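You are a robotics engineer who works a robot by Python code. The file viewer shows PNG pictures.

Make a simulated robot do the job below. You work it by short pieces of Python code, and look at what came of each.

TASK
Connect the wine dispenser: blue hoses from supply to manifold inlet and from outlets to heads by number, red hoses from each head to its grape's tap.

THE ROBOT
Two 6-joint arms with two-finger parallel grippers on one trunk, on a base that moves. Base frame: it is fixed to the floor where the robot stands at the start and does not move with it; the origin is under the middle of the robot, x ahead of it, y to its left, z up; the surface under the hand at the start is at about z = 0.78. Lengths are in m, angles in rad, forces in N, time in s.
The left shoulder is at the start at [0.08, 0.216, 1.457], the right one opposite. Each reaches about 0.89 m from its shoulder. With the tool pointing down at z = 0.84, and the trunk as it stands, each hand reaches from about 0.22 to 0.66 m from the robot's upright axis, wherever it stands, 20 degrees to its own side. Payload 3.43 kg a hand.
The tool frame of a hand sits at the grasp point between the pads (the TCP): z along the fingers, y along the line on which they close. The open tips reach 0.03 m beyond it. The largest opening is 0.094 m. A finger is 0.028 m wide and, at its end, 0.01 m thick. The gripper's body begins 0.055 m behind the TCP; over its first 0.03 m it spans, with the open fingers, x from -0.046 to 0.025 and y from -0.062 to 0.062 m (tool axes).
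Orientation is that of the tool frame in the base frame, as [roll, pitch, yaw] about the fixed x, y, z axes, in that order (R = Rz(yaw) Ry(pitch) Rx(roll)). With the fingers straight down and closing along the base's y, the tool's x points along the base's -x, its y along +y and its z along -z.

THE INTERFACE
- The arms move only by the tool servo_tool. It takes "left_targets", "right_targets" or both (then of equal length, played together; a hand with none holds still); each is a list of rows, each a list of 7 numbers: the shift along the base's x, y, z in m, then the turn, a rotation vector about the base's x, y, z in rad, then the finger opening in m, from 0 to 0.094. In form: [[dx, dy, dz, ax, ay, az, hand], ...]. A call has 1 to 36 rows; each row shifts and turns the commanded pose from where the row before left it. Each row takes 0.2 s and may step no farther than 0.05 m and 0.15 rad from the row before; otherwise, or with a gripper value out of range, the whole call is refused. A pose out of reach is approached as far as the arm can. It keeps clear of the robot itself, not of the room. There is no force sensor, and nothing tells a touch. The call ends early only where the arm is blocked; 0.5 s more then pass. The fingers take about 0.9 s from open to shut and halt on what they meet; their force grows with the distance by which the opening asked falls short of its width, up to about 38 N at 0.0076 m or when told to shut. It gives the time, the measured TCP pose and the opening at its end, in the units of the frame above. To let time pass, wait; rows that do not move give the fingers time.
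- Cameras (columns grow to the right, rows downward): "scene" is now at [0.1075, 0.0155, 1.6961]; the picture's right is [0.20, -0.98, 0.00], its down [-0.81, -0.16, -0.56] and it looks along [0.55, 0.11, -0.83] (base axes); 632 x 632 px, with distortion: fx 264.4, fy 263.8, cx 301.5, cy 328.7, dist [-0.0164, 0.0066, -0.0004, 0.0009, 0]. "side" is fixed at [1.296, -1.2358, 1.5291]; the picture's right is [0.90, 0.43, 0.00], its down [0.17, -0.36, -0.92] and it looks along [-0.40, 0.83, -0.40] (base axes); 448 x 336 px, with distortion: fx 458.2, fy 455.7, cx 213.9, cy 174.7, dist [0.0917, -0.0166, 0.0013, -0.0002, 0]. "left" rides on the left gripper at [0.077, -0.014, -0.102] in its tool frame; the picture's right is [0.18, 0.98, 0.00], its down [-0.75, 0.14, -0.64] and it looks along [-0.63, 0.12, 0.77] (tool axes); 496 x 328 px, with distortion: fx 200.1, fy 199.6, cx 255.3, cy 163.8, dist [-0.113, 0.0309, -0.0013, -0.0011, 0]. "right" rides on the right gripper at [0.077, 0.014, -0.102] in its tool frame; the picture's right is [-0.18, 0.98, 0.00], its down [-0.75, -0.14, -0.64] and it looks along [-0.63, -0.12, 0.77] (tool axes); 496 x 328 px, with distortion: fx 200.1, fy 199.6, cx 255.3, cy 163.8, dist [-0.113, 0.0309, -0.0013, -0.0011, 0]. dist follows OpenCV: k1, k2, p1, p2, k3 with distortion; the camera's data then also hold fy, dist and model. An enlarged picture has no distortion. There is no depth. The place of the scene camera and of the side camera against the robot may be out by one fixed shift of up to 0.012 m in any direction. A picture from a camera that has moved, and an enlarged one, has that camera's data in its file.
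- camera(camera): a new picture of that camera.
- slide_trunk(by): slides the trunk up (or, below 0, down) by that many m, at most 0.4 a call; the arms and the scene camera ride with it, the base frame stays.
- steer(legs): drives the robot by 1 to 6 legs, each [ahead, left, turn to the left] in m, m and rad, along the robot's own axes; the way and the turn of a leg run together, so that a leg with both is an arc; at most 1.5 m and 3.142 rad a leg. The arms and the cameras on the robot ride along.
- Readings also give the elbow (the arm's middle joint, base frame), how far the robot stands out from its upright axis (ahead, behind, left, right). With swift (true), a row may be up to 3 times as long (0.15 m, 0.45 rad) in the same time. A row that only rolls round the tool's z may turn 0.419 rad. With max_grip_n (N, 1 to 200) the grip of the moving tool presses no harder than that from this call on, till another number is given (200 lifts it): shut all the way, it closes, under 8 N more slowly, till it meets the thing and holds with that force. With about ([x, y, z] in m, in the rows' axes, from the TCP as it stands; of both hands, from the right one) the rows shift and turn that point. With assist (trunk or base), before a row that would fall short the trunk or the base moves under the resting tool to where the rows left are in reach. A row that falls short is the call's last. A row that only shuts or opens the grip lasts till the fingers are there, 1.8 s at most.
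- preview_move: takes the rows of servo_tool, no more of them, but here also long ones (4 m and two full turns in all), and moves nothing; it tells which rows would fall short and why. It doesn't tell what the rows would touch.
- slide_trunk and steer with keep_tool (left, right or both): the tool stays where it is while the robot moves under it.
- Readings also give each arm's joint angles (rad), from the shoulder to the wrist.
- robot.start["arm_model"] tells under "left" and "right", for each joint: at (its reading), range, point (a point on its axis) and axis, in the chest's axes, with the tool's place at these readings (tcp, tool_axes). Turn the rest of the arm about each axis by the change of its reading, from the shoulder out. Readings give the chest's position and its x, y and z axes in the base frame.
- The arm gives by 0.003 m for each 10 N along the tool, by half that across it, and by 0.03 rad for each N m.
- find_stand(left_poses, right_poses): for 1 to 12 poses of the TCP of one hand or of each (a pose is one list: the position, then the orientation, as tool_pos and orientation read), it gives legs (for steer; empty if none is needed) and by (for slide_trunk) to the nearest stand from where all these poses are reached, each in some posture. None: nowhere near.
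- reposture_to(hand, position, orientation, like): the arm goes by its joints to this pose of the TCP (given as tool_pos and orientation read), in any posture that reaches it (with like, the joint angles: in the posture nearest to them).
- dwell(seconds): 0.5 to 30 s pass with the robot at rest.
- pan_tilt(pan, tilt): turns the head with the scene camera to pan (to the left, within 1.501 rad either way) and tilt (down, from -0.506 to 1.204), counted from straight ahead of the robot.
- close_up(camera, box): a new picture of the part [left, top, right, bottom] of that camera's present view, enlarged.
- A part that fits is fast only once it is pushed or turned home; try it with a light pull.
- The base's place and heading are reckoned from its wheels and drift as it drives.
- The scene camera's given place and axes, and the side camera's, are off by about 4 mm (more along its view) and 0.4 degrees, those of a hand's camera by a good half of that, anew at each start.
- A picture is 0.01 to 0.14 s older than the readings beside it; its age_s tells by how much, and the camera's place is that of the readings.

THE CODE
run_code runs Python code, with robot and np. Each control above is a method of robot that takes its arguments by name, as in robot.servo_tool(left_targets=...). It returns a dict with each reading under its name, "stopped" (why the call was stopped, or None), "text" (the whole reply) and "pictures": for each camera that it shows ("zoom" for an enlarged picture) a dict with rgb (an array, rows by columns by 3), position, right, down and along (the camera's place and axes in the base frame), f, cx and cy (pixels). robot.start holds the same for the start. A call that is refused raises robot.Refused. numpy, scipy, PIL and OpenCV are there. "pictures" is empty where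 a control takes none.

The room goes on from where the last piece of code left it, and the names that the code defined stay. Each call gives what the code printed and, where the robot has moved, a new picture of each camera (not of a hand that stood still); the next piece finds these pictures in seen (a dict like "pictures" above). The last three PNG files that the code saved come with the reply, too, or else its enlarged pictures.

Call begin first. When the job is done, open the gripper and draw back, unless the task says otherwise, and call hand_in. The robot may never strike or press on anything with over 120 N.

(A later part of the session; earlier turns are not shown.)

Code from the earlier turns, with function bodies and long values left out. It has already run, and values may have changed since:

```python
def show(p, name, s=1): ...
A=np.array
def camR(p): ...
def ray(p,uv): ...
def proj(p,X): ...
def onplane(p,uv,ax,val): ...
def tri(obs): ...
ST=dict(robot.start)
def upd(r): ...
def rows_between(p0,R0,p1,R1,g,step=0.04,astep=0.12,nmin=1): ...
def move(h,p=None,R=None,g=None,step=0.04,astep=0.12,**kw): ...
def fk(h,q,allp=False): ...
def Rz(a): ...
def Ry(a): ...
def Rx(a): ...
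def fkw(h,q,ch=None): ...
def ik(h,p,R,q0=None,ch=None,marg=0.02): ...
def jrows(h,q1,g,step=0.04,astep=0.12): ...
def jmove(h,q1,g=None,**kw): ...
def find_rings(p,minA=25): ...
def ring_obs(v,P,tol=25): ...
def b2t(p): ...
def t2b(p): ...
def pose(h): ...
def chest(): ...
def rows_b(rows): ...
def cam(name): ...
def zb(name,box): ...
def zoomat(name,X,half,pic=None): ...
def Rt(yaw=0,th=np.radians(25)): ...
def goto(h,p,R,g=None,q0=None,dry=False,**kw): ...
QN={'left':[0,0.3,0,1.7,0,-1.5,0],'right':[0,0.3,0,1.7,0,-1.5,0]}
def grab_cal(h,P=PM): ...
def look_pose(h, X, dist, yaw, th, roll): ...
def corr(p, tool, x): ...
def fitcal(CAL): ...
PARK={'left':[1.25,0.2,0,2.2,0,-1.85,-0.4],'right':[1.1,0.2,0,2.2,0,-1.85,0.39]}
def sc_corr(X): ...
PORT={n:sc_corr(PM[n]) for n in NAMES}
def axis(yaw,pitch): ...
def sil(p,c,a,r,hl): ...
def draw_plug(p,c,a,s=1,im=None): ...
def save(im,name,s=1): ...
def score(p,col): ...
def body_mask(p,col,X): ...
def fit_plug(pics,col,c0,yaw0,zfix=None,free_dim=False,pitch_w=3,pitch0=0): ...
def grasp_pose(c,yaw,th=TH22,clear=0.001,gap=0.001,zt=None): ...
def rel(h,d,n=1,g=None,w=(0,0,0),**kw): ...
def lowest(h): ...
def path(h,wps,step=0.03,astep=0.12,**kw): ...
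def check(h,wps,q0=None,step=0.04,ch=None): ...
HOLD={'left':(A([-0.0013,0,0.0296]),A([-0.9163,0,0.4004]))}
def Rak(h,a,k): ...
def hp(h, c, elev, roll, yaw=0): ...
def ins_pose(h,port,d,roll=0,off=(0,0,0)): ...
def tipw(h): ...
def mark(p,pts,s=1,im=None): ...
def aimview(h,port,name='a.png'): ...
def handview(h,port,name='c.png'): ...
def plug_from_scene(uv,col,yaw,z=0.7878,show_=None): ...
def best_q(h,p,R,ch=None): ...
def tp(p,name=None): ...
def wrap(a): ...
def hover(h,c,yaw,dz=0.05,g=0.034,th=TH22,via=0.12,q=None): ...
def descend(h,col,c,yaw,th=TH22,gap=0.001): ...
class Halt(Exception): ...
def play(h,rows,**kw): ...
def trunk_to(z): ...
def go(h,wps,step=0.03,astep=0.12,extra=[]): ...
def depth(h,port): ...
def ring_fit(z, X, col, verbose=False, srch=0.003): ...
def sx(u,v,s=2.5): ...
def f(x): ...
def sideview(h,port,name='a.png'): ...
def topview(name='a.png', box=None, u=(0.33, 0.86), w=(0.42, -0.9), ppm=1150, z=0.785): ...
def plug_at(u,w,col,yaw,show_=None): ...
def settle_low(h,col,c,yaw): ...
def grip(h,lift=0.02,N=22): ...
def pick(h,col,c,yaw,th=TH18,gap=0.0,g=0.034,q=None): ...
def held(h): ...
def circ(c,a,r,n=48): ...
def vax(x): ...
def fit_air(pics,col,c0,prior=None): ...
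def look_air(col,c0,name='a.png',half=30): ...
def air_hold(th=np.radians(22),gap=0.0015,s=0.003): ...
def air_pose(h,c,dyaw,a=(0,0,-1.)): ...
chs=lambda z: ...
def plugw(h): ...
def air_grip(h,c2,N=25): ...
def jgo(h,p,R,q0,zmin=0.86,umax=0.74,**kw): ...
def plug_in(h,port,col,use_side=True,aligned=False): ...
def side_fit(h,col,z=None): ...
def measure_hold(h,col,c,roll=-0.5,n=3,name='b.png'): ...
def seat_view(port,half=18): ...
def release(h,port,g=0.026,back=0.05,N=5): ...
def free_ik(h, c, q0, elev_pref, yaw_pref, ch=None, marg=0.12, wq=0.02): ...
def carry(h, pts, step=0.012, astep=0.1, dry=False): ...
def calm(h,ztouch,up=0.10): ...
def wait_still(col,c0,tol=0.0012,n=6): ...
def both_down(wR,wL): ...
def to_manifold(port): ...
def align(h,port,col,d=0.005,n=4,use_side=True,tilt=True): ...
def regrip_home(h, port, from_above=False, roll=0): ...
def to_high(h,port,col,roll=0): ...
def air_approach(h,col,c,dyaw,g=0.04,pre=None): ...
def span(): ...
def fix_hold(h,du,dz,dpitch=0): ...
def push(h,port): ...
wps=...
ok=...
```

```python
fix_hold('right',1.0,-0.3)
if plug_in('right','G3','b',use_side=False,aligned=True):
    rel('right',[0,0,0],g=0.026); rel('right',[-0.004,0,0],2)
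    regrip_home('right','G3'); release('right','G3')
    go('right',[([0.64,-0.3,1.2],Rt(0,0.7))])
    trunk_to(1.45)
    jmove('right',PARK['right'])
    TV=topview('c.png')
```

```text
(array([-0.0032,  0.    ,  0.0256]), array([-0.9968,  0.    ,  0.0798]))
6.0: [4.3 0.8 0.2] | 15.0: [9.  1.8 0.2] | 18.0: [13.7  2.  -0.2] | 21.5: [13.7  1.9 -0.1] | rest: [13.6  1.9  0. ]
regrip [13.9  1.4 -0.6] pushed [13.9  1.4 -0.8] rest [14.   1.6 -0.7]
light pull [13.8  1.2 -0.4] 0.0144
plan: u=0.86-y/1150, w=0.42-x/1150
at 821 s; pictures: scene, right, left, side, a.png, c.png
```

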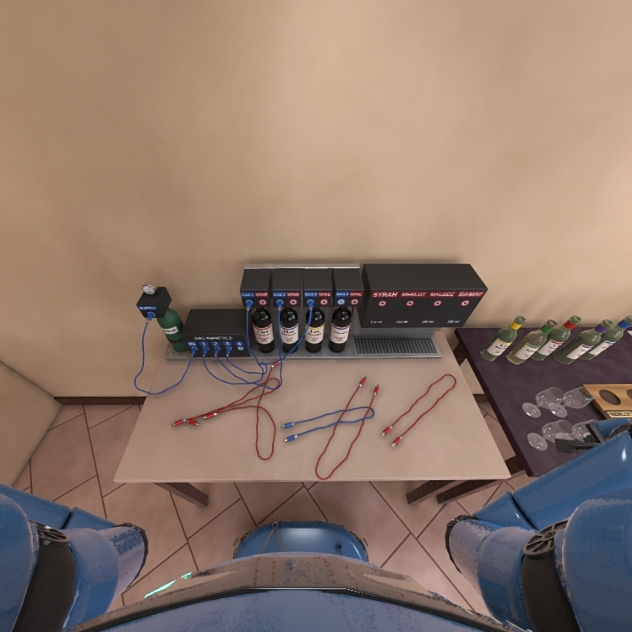

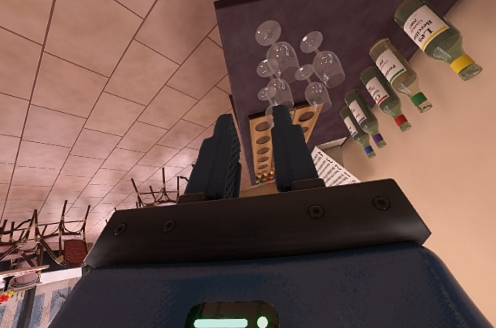

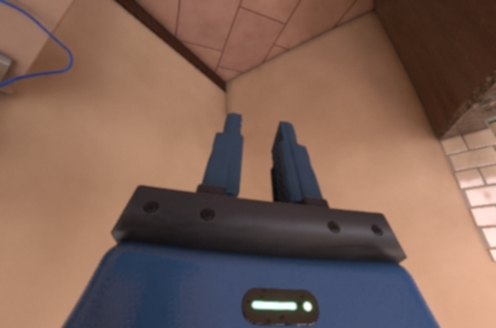

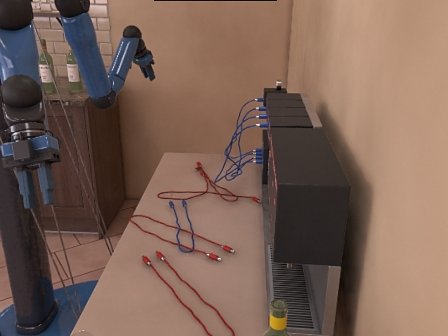

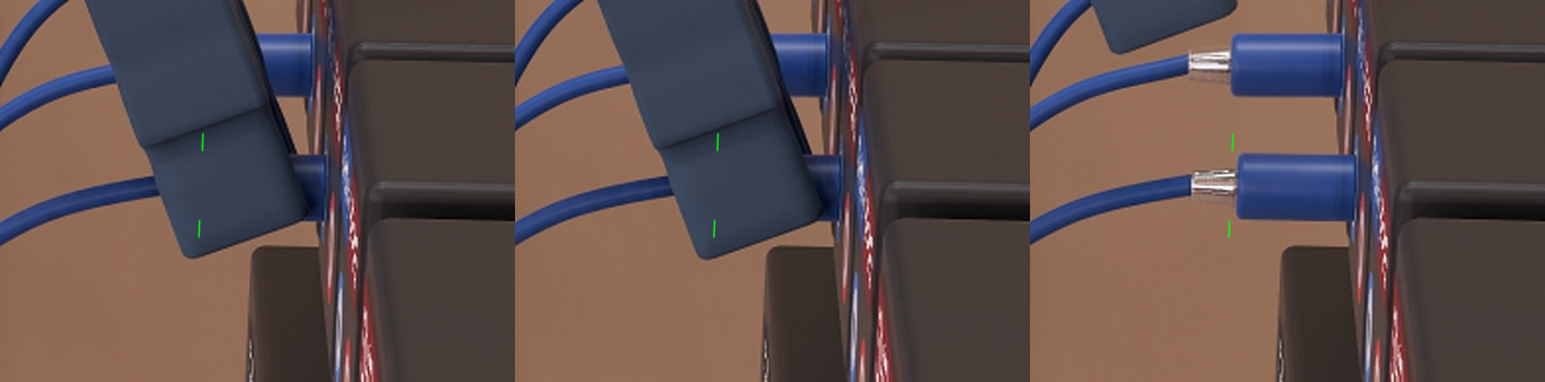

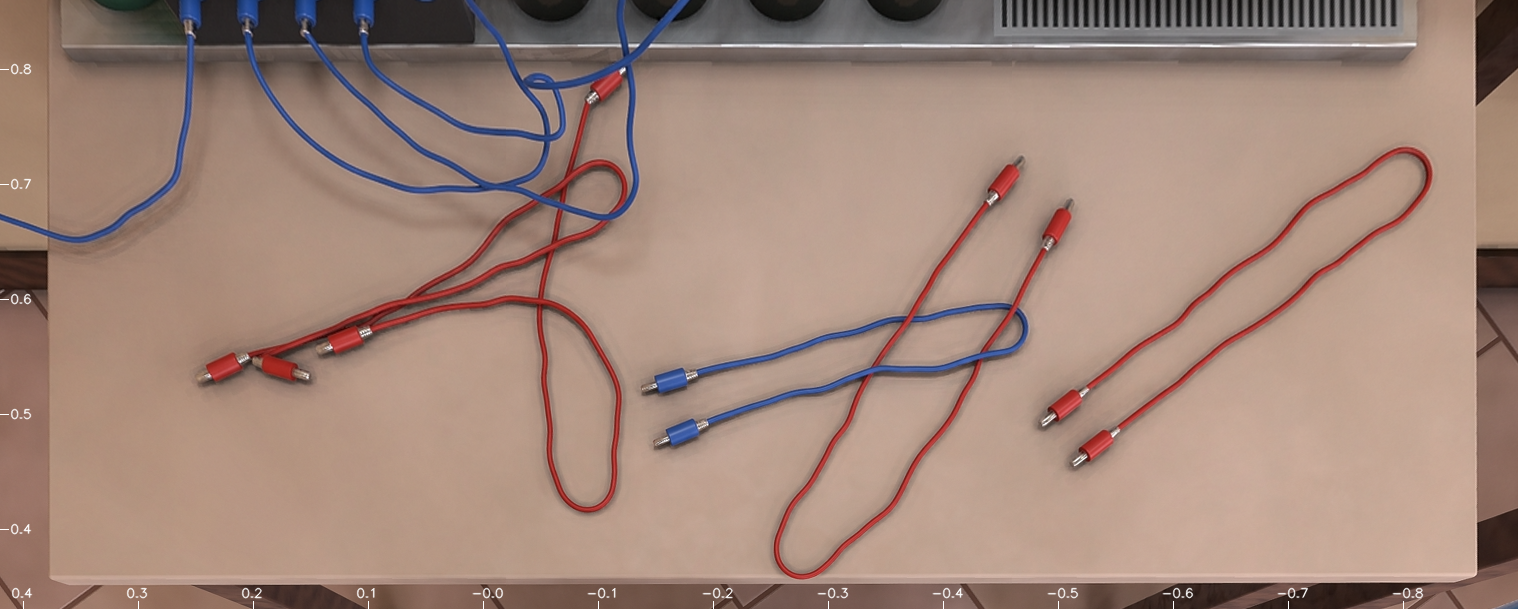

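```python
c,yaw=plug_at(0.483,-0.174,'b',1.97)
trunk_to(1.42)
x=pick('right','b',c,yaw,th=np.radians(15),gap=0.0015)
grip('right')
carry('right',[([0.50,-0.24,0.90],0.1,1.6),([0.55,-0.36,1.05],0.5,0.9),([0.60,-0.44,1.20],0.8,0.5)])
show(zb('side',[120,130,290,290]),'c.png',2)
```

```text
scene fit [ 0.4834 -0.1734  0.7878  1.9682  0.0107] 0.16
move err right [ 0.0026 -0.0009 -0.0021] 0.006346987762073178 clock: 829.4
left_tool_pos: [0.115, 0.5146, 1.1074]
left_orientation: [2.907, 0.506, -1.996]
left_gripper_width: 0.0262
left_joint angles: [1.25, 0.192, 0.0, 2.208, 0.0, -1.847, -0.398]
left_elbow: [0.1247, 0.166, 1.0737]
right_tool_pos: [0.5268, 0.0017, 0.8366]
right_orientation: [3.14, 0.264, -0.8
hover fit [ 0.4864 -0.1731  0.7872  1.9608 -0.0134] 0.08
move err right [-0.0022  0.0022 -0.0006] 0.0032953850903735724 clock: 830.2
left_tool_pos: [0.115, 0.5146, 1.1073]
left_orientation: [2.907, 0.506, -1.996]
left_gripper_width: 0.0262
left_joint angles: [1.25, 0.192, 0.0, 2.208, 0.0, -1.847, -0.398]
left_elbow: [0.1247, 0.166, 1.0737]
right_tool_pos: [0.5243, 0.0038, 0.8191]
right_orientation: [-3.141, 0.265, -0
low fit [ 0.485  -0.1726  0.7872  1.9612 -0.0234] 0.11 in tool [-0.0032  0.0005  0.0272] [-0.9651 -0.0035  0.2619] lowest 0.78
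in tool [-0.0031  0.0005  0.0272] [-0.9651 -0.002   0.2619] lowest 0.78
width 0.0141 0.0141
carry end q [ 0.39  0.17  0.    2.37  0.76 -1.66 -0.46] elev 0.8 yaw 0.5
at 845 s; pictures: scene, right, left, side, a.png, b.png, c.png
```

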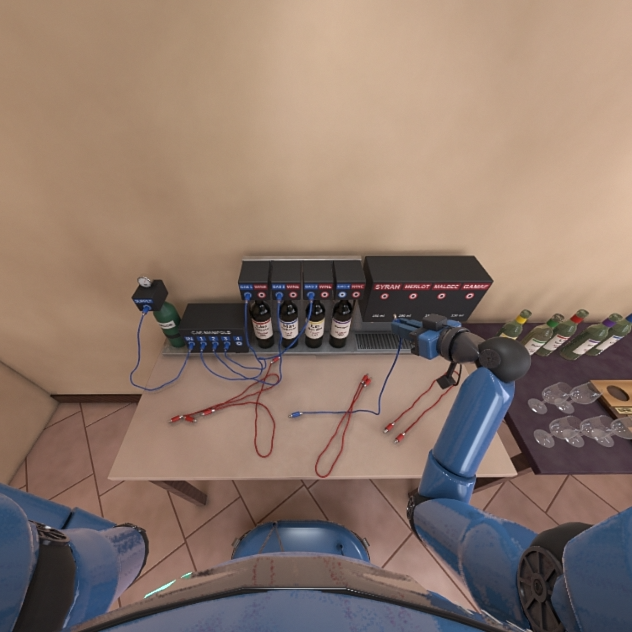

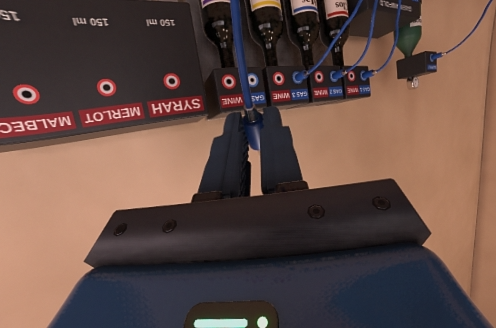

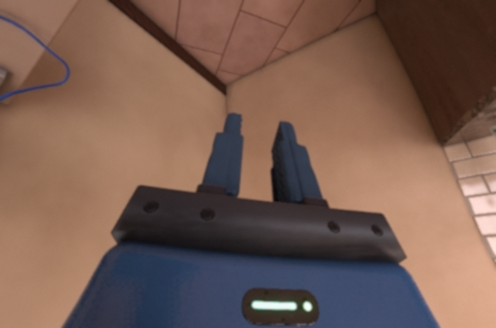

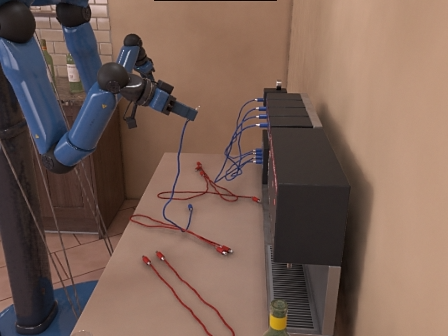

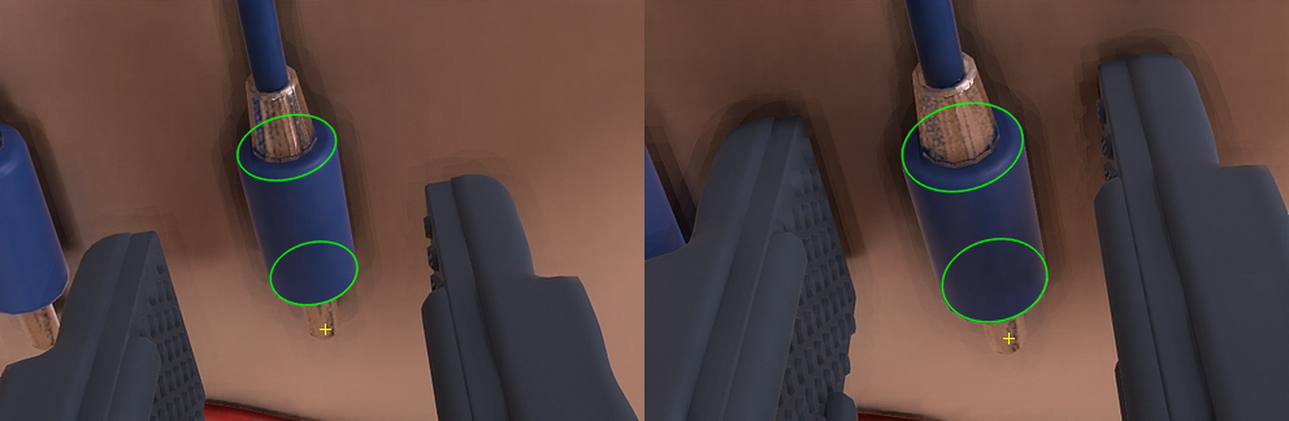

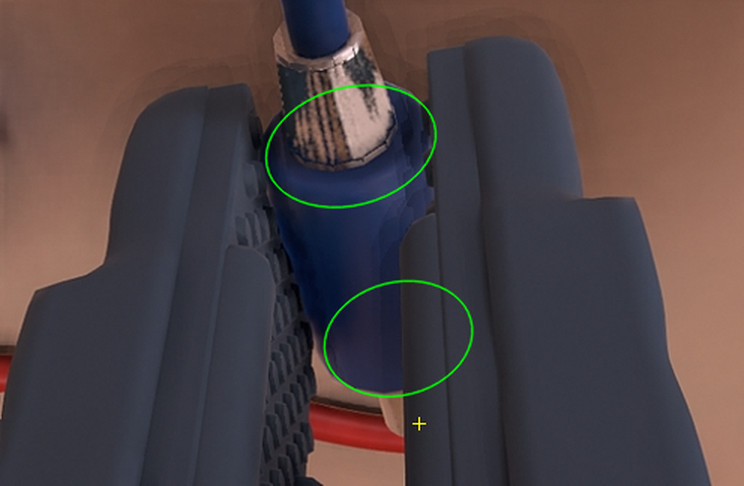

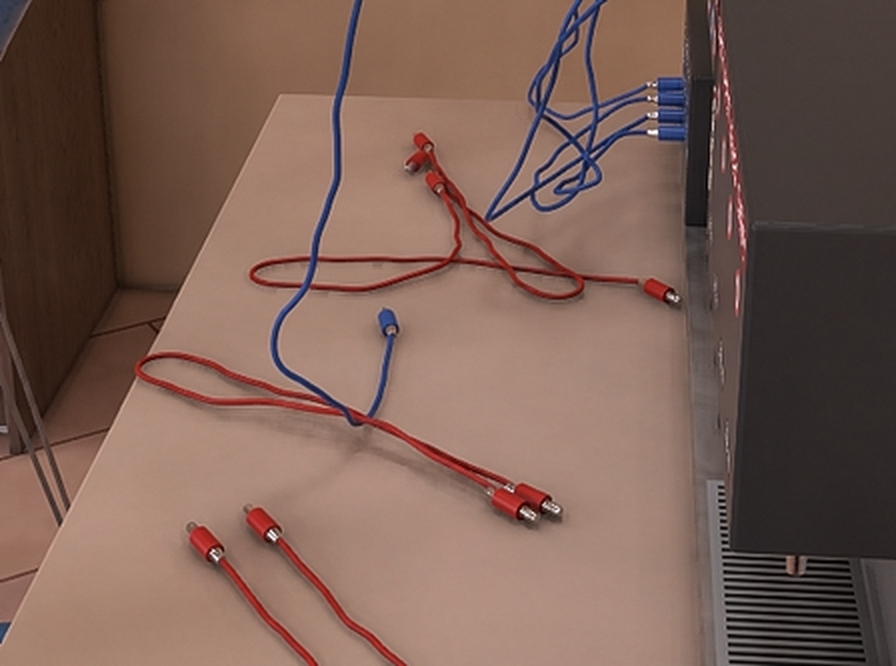

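```python
carry('right',[([0.64,-0.52,1.35],1.0,0.3)],step=0.01)
show(zb('side',[120,130,290,290]),'a.png',2)
carry('right',[([0.64,-0.52,1.46],1.1,0.3)],step=0.008)
show(zb('side',[120,130,290,290]),'b.png',2)
carry('right',[([0.64,-0.48,1.54],1.1,0.3)],step=0.008); upd(robot.dwell(seconds=1))
show(zb('side',[120,130,290,290]),'c.png',2)
```

```text
carry end q [ 0.51  0.51  0.    2.34  0.78 -1.67 -0.21] elev 1.0 yaw 0.3
carry end q [ 0.52  0.78  0.    2.32  0.83 -1.75 -0.03] elev 1.1 yaw 0.3
carry end q [ 0.42  1.02  0.    2.28  0.76 -1.89  0.11] elev 1.11 yaw 0.3
at 858 s; pictures: scene, right, side, a.png, b.png, c.png
```

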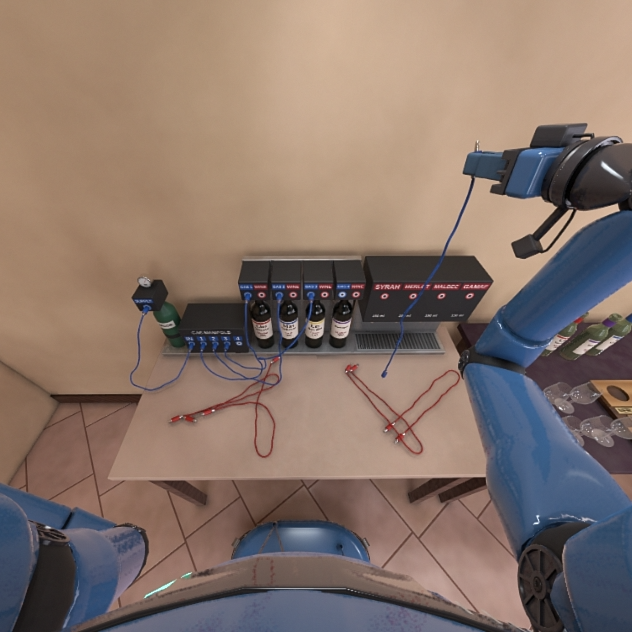

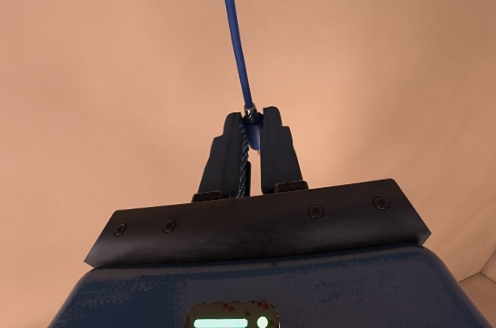

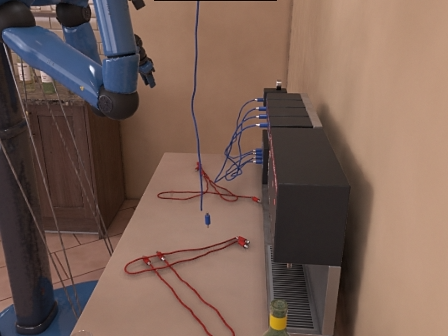

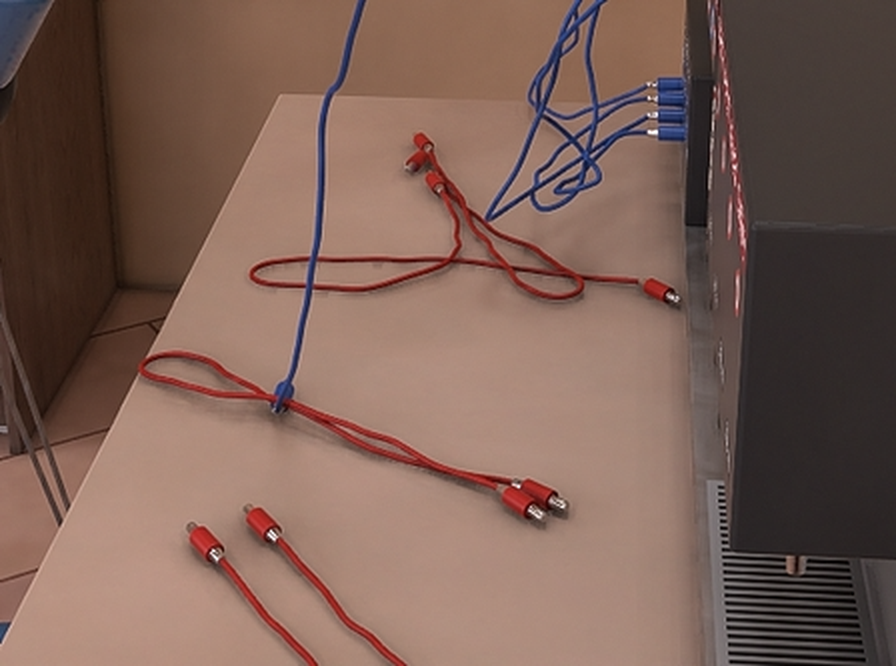

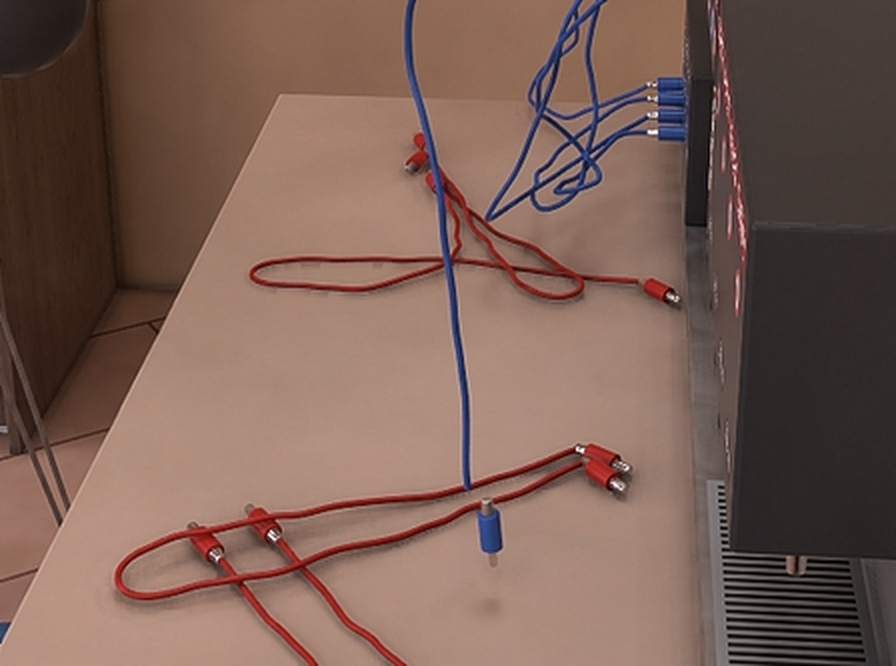

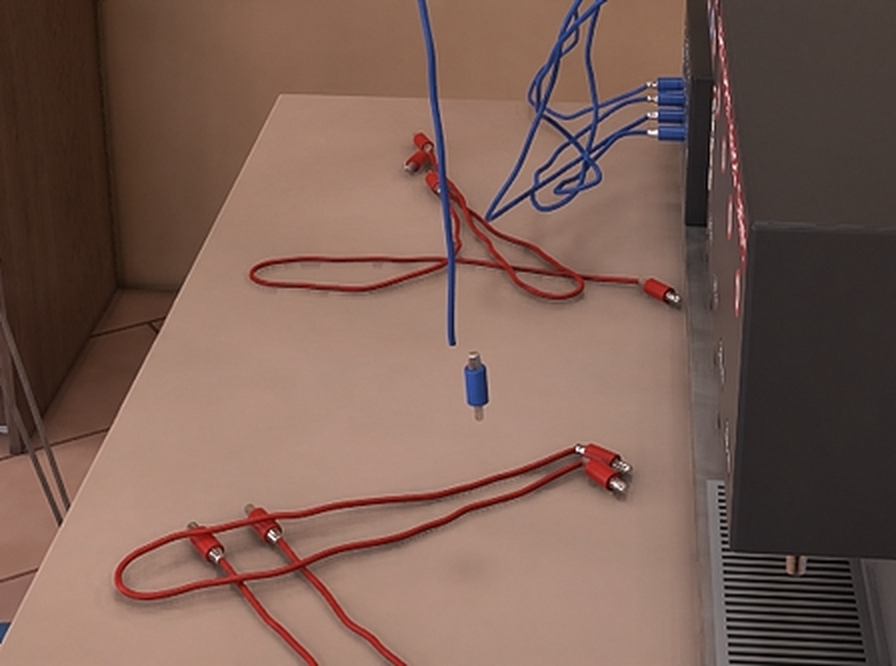

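```python
import inspect
print(pose('right'), plugw('right'), HOLD['right'])
print(pose('left'))
r=robot.camera(camera='scene'); r2=robot.camera(camera='side')
from PIL import Image
Image.fromarray(r['pictures']['scene']['rgb']).save('a_scene.png')
Image.fromarray(r2['pictures']['side']['rgb']).resize((896,672)).save('a_side.png')
```

```text
(array([ 0.6151, -0.4874,  1.5408]), array([[-0.1886, -0.2972,  0.936 ],
       [-0.0552,  0.9548,  0.292 ],
       [-0.9805,  0.0035, -0.1965]])) [ 0.6411 -0.4793  1.5385] (array([-0.0031,  0.    ,  0.0272]), array([-0.9651,  0.    ,  0.2619]))
(array([0.2888, 0.4429, 1.1076]), array([[-0.6221, -0.7638,  0.1719],
       [-0.6148,  0.6126,  0.4967],
       [-0.4847,  0.2033, -0.8507]]))
at 861 s; pictures: a_scene.png, a_side.png
```

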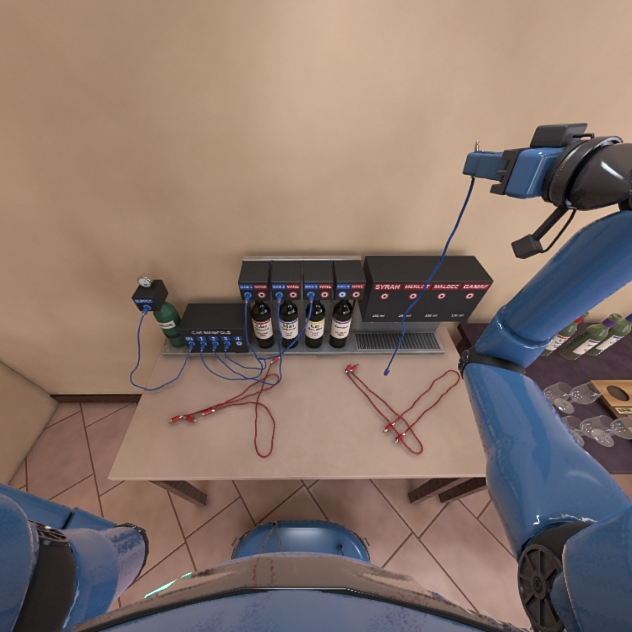

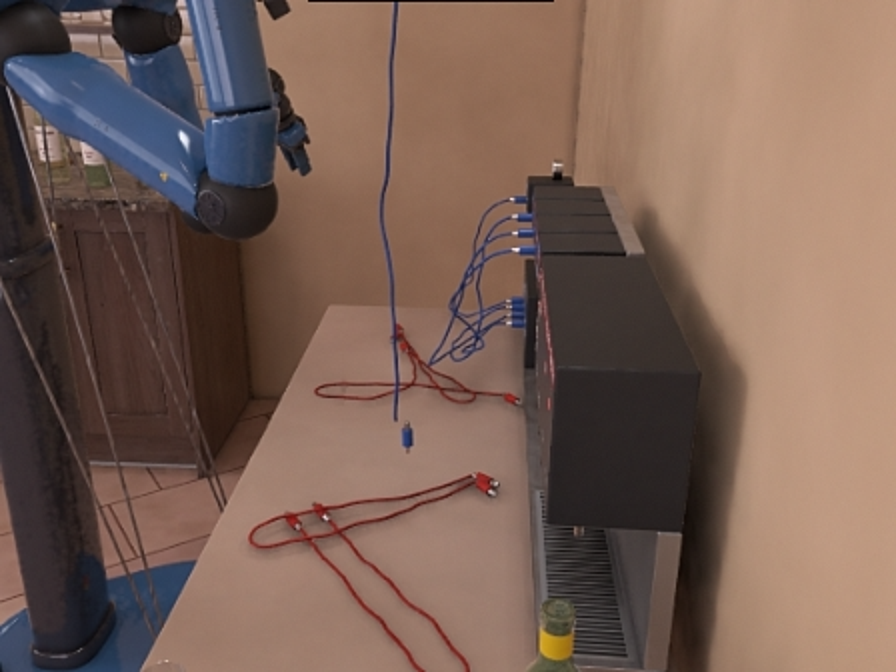

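```python
carry('right',[([0.66,-0.40,1.54],1.05,0.3),([0.675,-0.31,1.53],1.0,0.3)])
trunk_to(1.40)
print(plugw('right'))
calm('right',1.415,0.10)
pw=plugw('right'); print(pw)
c=wait_still('b',pw-A([0.016,0,0.636]))
```

```text
carry end q [-0.12  0.99  0.    2.26  0.21 -1.89  0.03] elev 1.1 yaw 0.32
[ 0.675  -0.3104  1.5087]
[ 0.6747 -0.3101  1.5152]
hanging [ 0.6532 -0.3254  0.8815] [-0.0084 -0.0023 -1.    ] 0.16
hanging [ 0.6533 -0.3254  0.8814] [-0.017   0.0011 -0.9999] 0.13
at 883 s; pictures: scene, right, left, side, b.png, a.png
```

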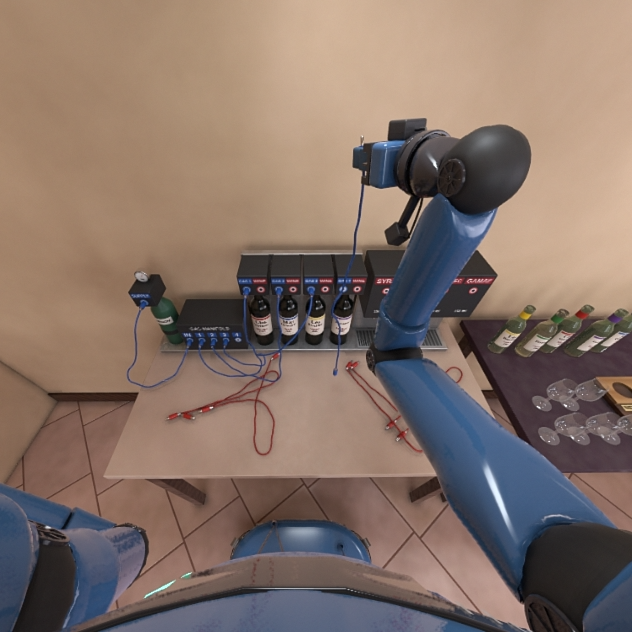

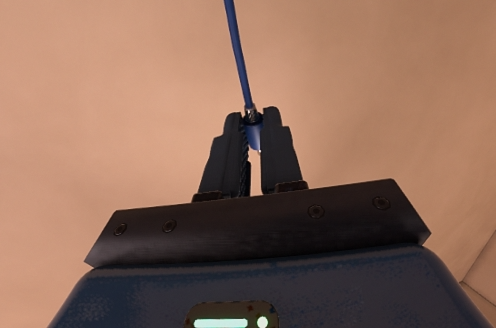

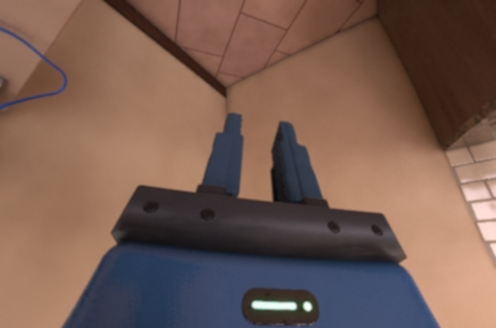

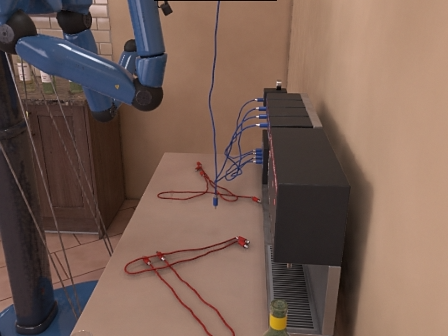

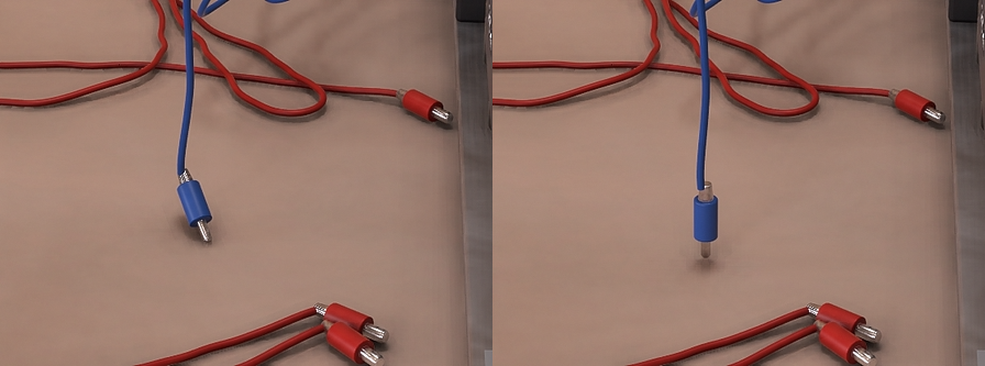

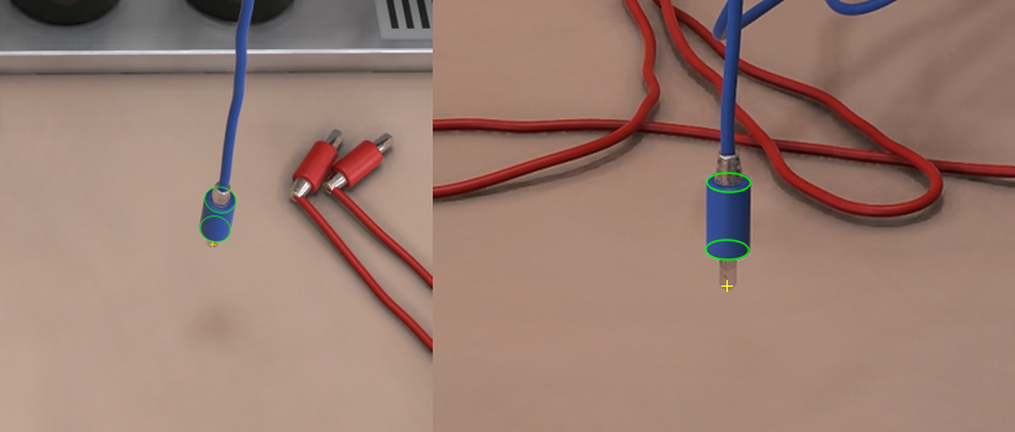

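```python
HOLD['left']=air_hold()
for dy in(-1.2,-1.1,-1.0):
    print(dy,[q.round(2) for q in best_q('left',*air_pose('left',c,dy))])
c2,e=air_approach('left','b',c,-1.2,pre=([0.48,-0.03,1.0],-1.3,[0.50,-0.17,0.99]))
```

```text
-1.2 [array([-0.31,  0.34,  0.  ,  1.04,  1.23, -0.86,  1.64]), array([-0.31,  0.34,  0.  ,  1.04, -1.91,  0.86, -1.5 ])]
-1.1 [array([-0.34,  0.28,  0.  ,  1.12,  1.19, -0.75,  1.74]), array([-0.34,  0.28,  0.  ,  1.12, -1.95,  0.75, -1.4 ])]
-1.0 [array([-0.38,  0.24,  0.  ,  1.18,  1.12, -0.63,  1.85])]
path z 0.993 u 0.503 w -0.03 0.444 [-0.31  0.34  0.    1.04  1.23 -0.86  1.64]
hand fit [ 0.6539 -0.3258  0.8819] [ 0.6663 -0.4253  0.4493] 0.11
move err left [-0.0001 -0.0031 -0.0029] 0.006561086800154532 clock: 897.8
left_tool_pos: [0.719, -0.0611, 0.892]
left_orientation: [3.128, -1.185, -0.825]
left_gripper_width: 0.0402
left_joint angles: [-0.311, 0.344, 0.0, 1.026, 1.232, -0.859, 1.641]
left_elbow: [0.2871, 0.066, 1.0684]
right_tool_pos: [0.7251, -0.0674, 1.5173]
right_orientation: [3.14, 1.369,
in tool [-0.0047  0.0004  0.0245] wanted [-0.0049  0.      0.0231] 0.22
at 899 s; pictures: scene, left, side, a.png
```

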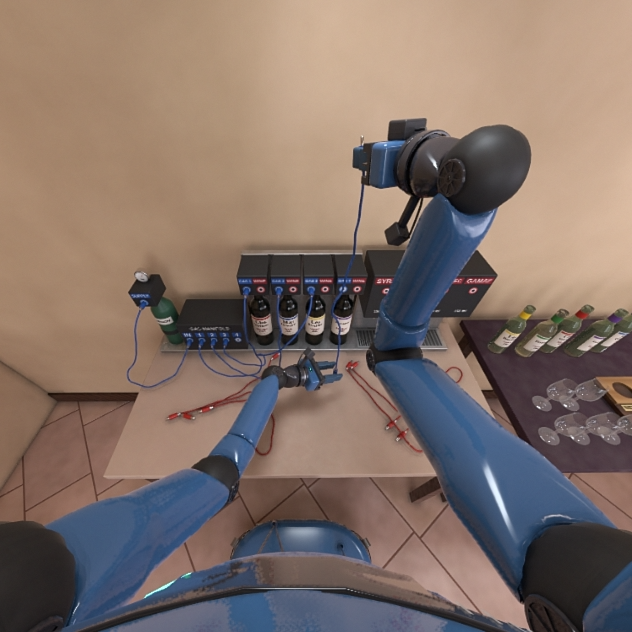

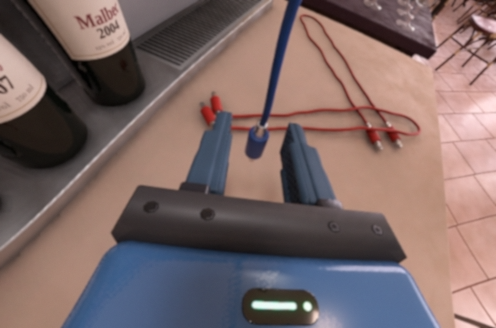

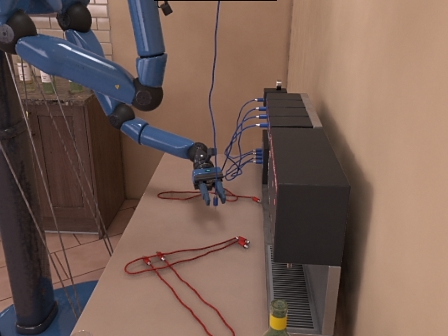

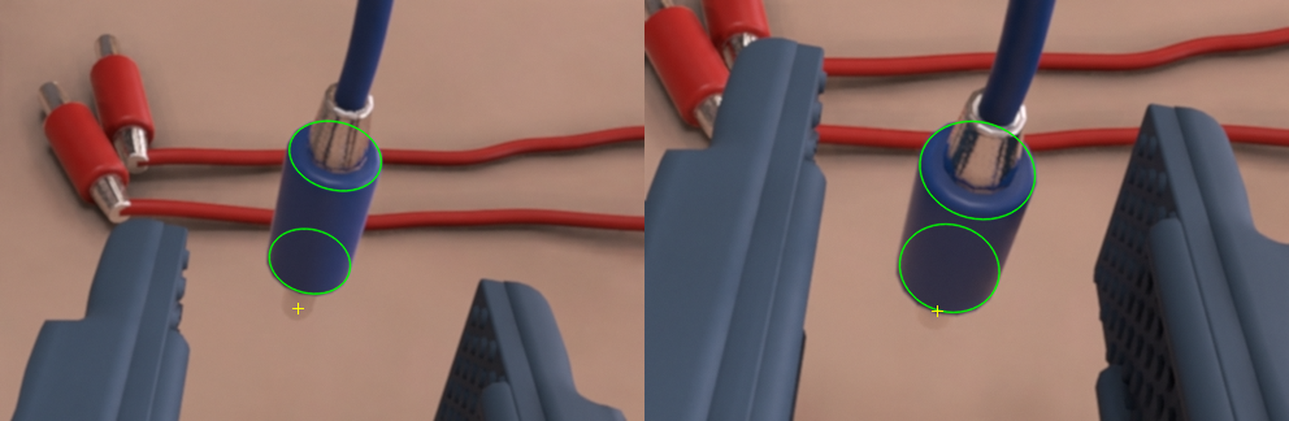

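```python
air_grip('left',c2)
carry('right',[([0.675,-0.32,1.39],0.95,0.3)],step=0.02); span()
go('left',[air_pose('left',[0.55,-0.25,0.97],-1.25)],step=0.02); held('left'); span()
carry('right',[([0.66,-0.34,1.29],0.7,0.2)],step=0.02); span()
go('left',[air_pose('left',[0.50,-0.09,1.0],-1.35)],step=0.02); held('left'); span()
```

```text
width 0.0137
carry end q [-0.11  0.73  0.    2.33  0.19 -1.85 -0.02] elev 0.95 yaw 0.3
span 0.508
span 0.443
carry end q [-0.13  0.55  0.    2.36  0.07 -1.89 -0.02] elev 0.75 yaw 0.2
span 0.352
span 0.417
at 912 s; pictures: scene, right, left, side
```

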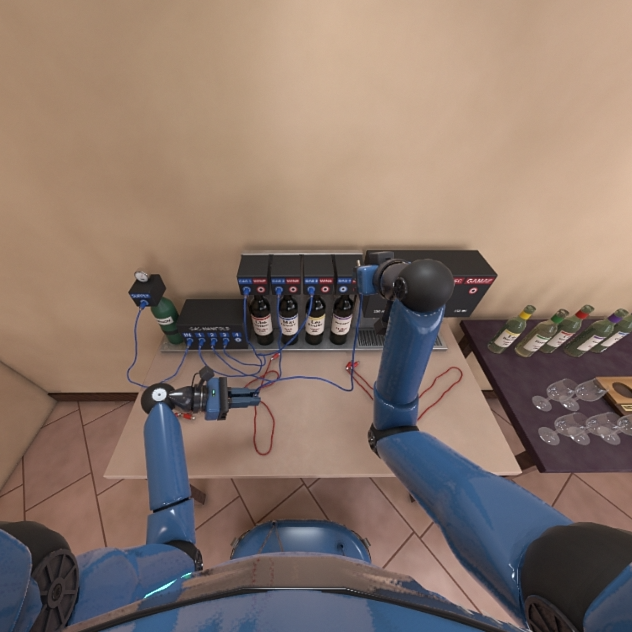

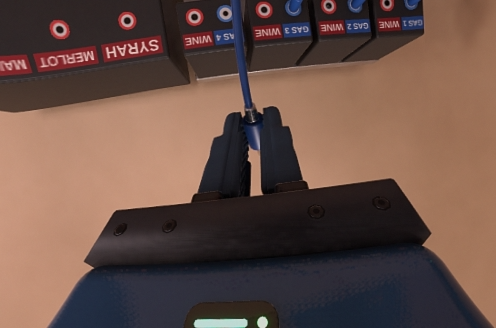

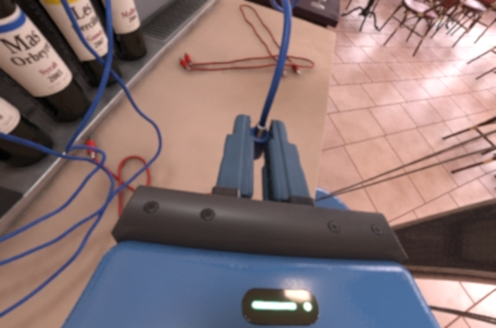

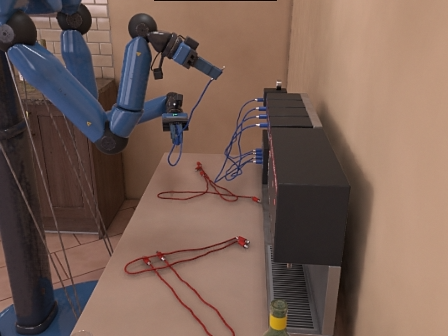

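```python
carry('right',[([0.64,-0.29,1.14],0.3,0.0)],step=0.02); span()
jgo('left',*hp('left',[0.58,0.07,1.05],0.2,0,0),QN['left'],step=0.025); held('left'); span()
w=PORT['M4'][1]
go('left',[hp('left',[0.68,w+0.01,1.03],0.1,0,0)],step=0.02); span()
print(ST['right_elbow'],ST['left_elbow'])
```

```text
carry end q [-0.35  0.38  0.    2.17 -0.21 -1.89  0.19] elev 0.42 yaw 0.01
span 0.282
span 0.375
span 0.351
[0.4062, -0.2372, 1.0738] [0.2702, 0.123, 1.0687]
at 923 s; pictures: scene, right, left, side
```

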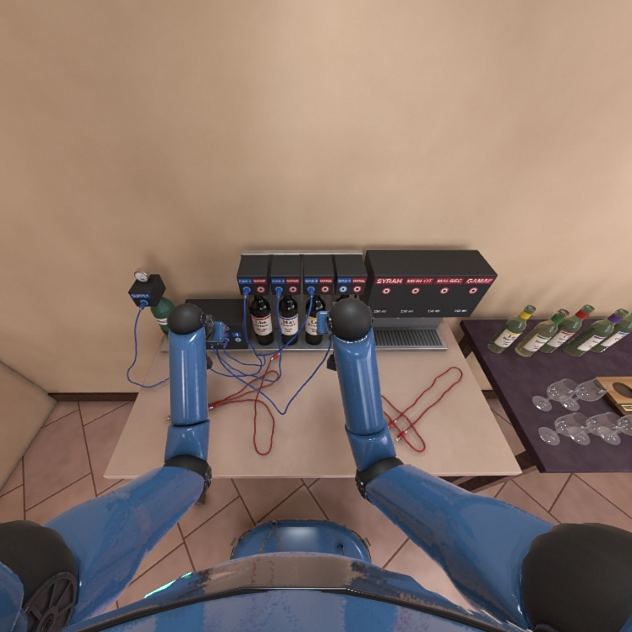

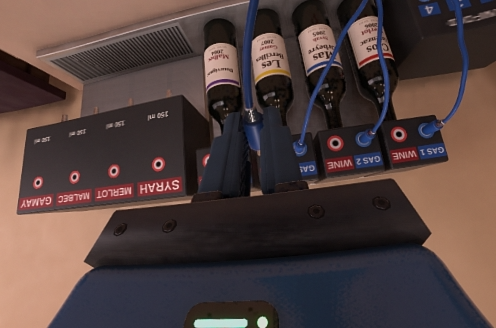

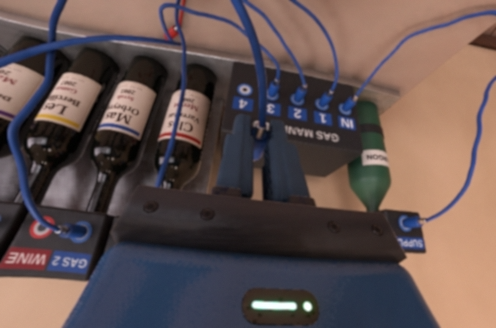

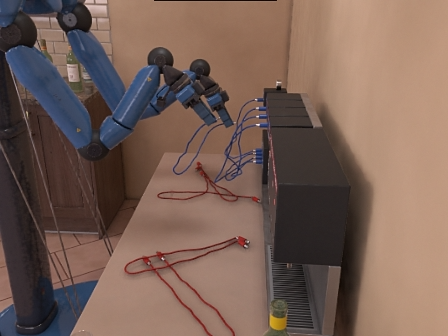

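```python
trunk_to(1.32)
port='M4'; rl=-0.1
go('left',[ins_pose('left',port,0.03,rl,off=(0,0,0.06)),ins_pose('left',port,0.025,rl)],step=0.015,extra=[ins_pose('left',port,-0.03,rl)]); held('left'); span()
go('left',[ins_pose('left',port,0.006,rl)],step=0.01)
ok=align('left',port,'b',use_side=False); print(ok)
sideview('left',port,'b.png'); handview('left',port,'a.png')
```

```text
span 0.394
align 0 move [-0.3  -1.53 -1.33] ring [0.22 1.31] 20 tilt [-0.004  0.005] hold [-0.0047  0.      0.0245] 
align 1 move [ 1.7  -0.16 -1.6 ] ring [-1.4  -1.66] 33 tilt [-0.004  0.005] hold [-0.0047  0.      0.0245] 
align 2 move [-0.59 -0.27  0.02] ring [ 0.83 -0.73] 25 tilt [-0.004  0.005] hold [-0.0047  0.      0.0245] 
True
side px/mm 9.86
at 929 s; pictures: scene, right, left, side, b.png, a.png
```

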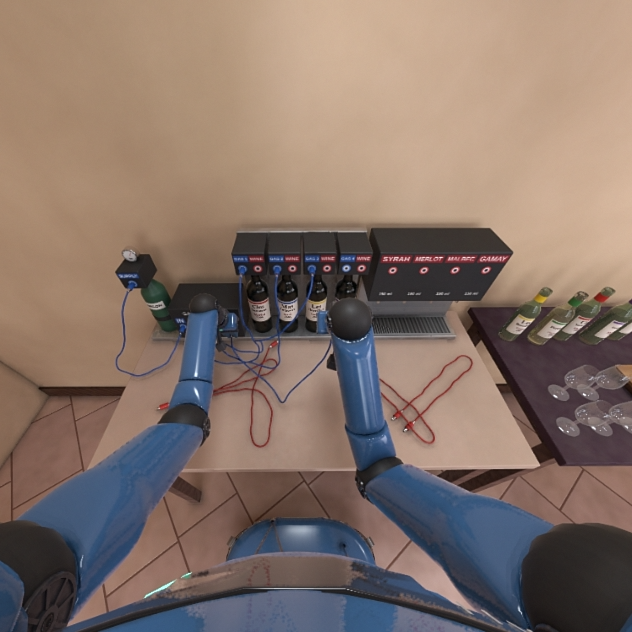

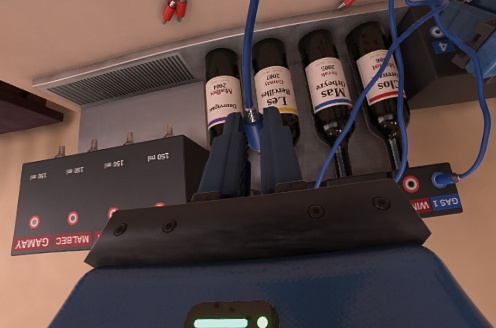

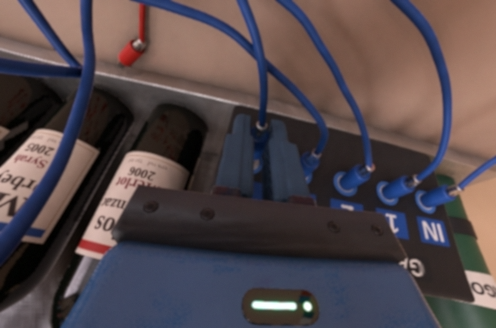

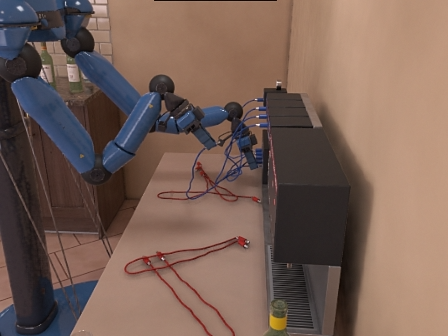

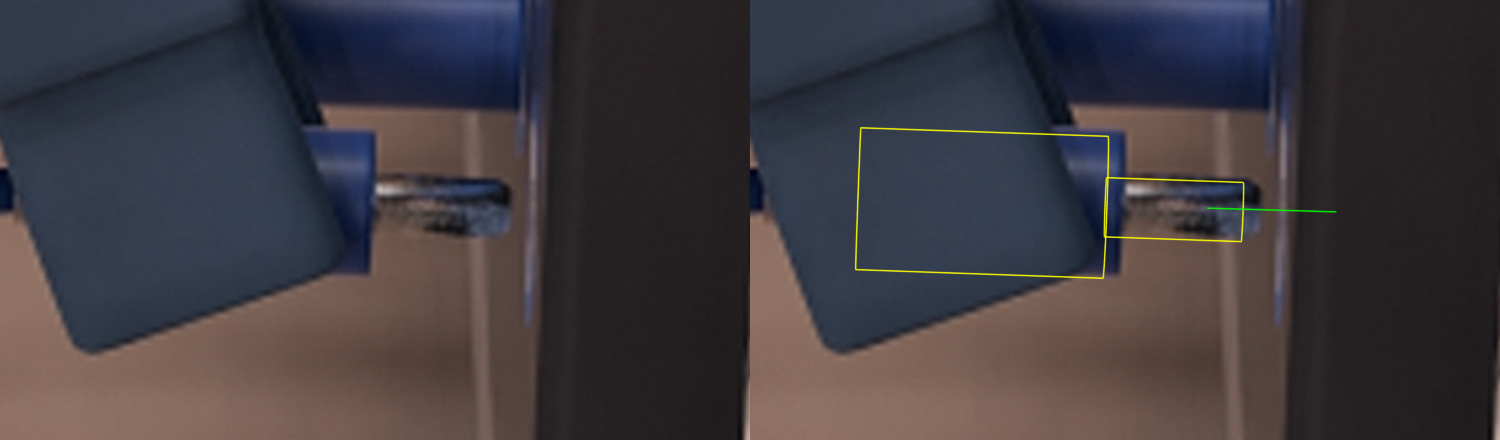

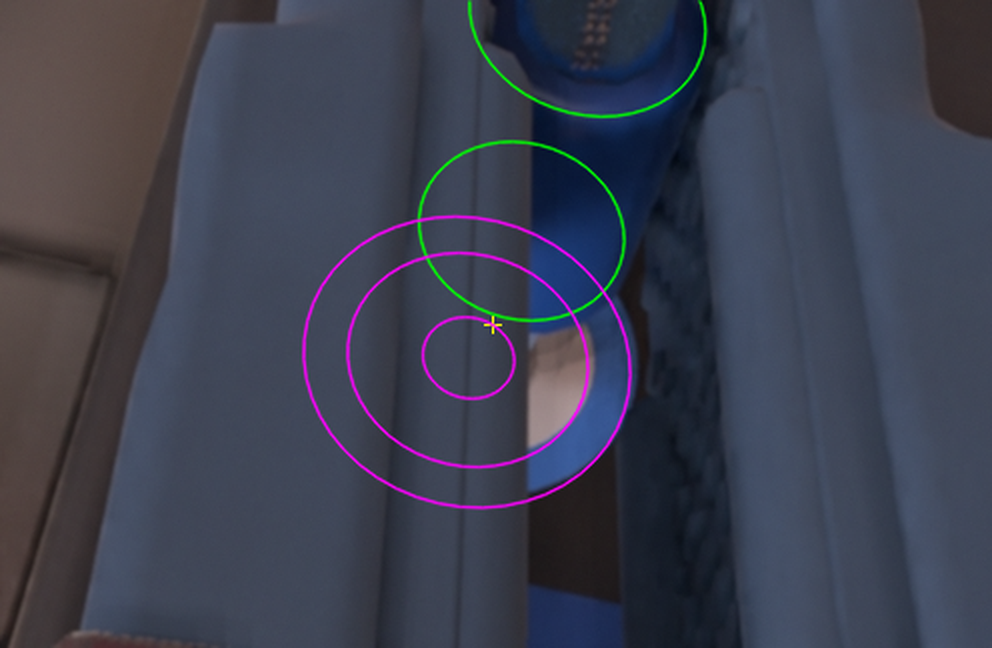

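```python
fix_hold('left',1.6,0.4)
r=plug_in('left','M4','b',use_side=False,aligned=True); print(r)
save(seat_view('M4'),'a.png',2)
```

```text
(array([-0.0063,  0.    ,  0.0247]), array([-0.9276,  0.    ,  0.3735]))
6.0: [ 6.7 -1.   0.1] | 15.0: [10.2 -0.7 -0.9] | 18.0: [14.4 -0.4  1.1] | 21.5: [14.5 -0.4  1.2] | rest: [14.4 -0.3  1.2]
True
at 934 s; pictures: scene, left, side, a.png
```

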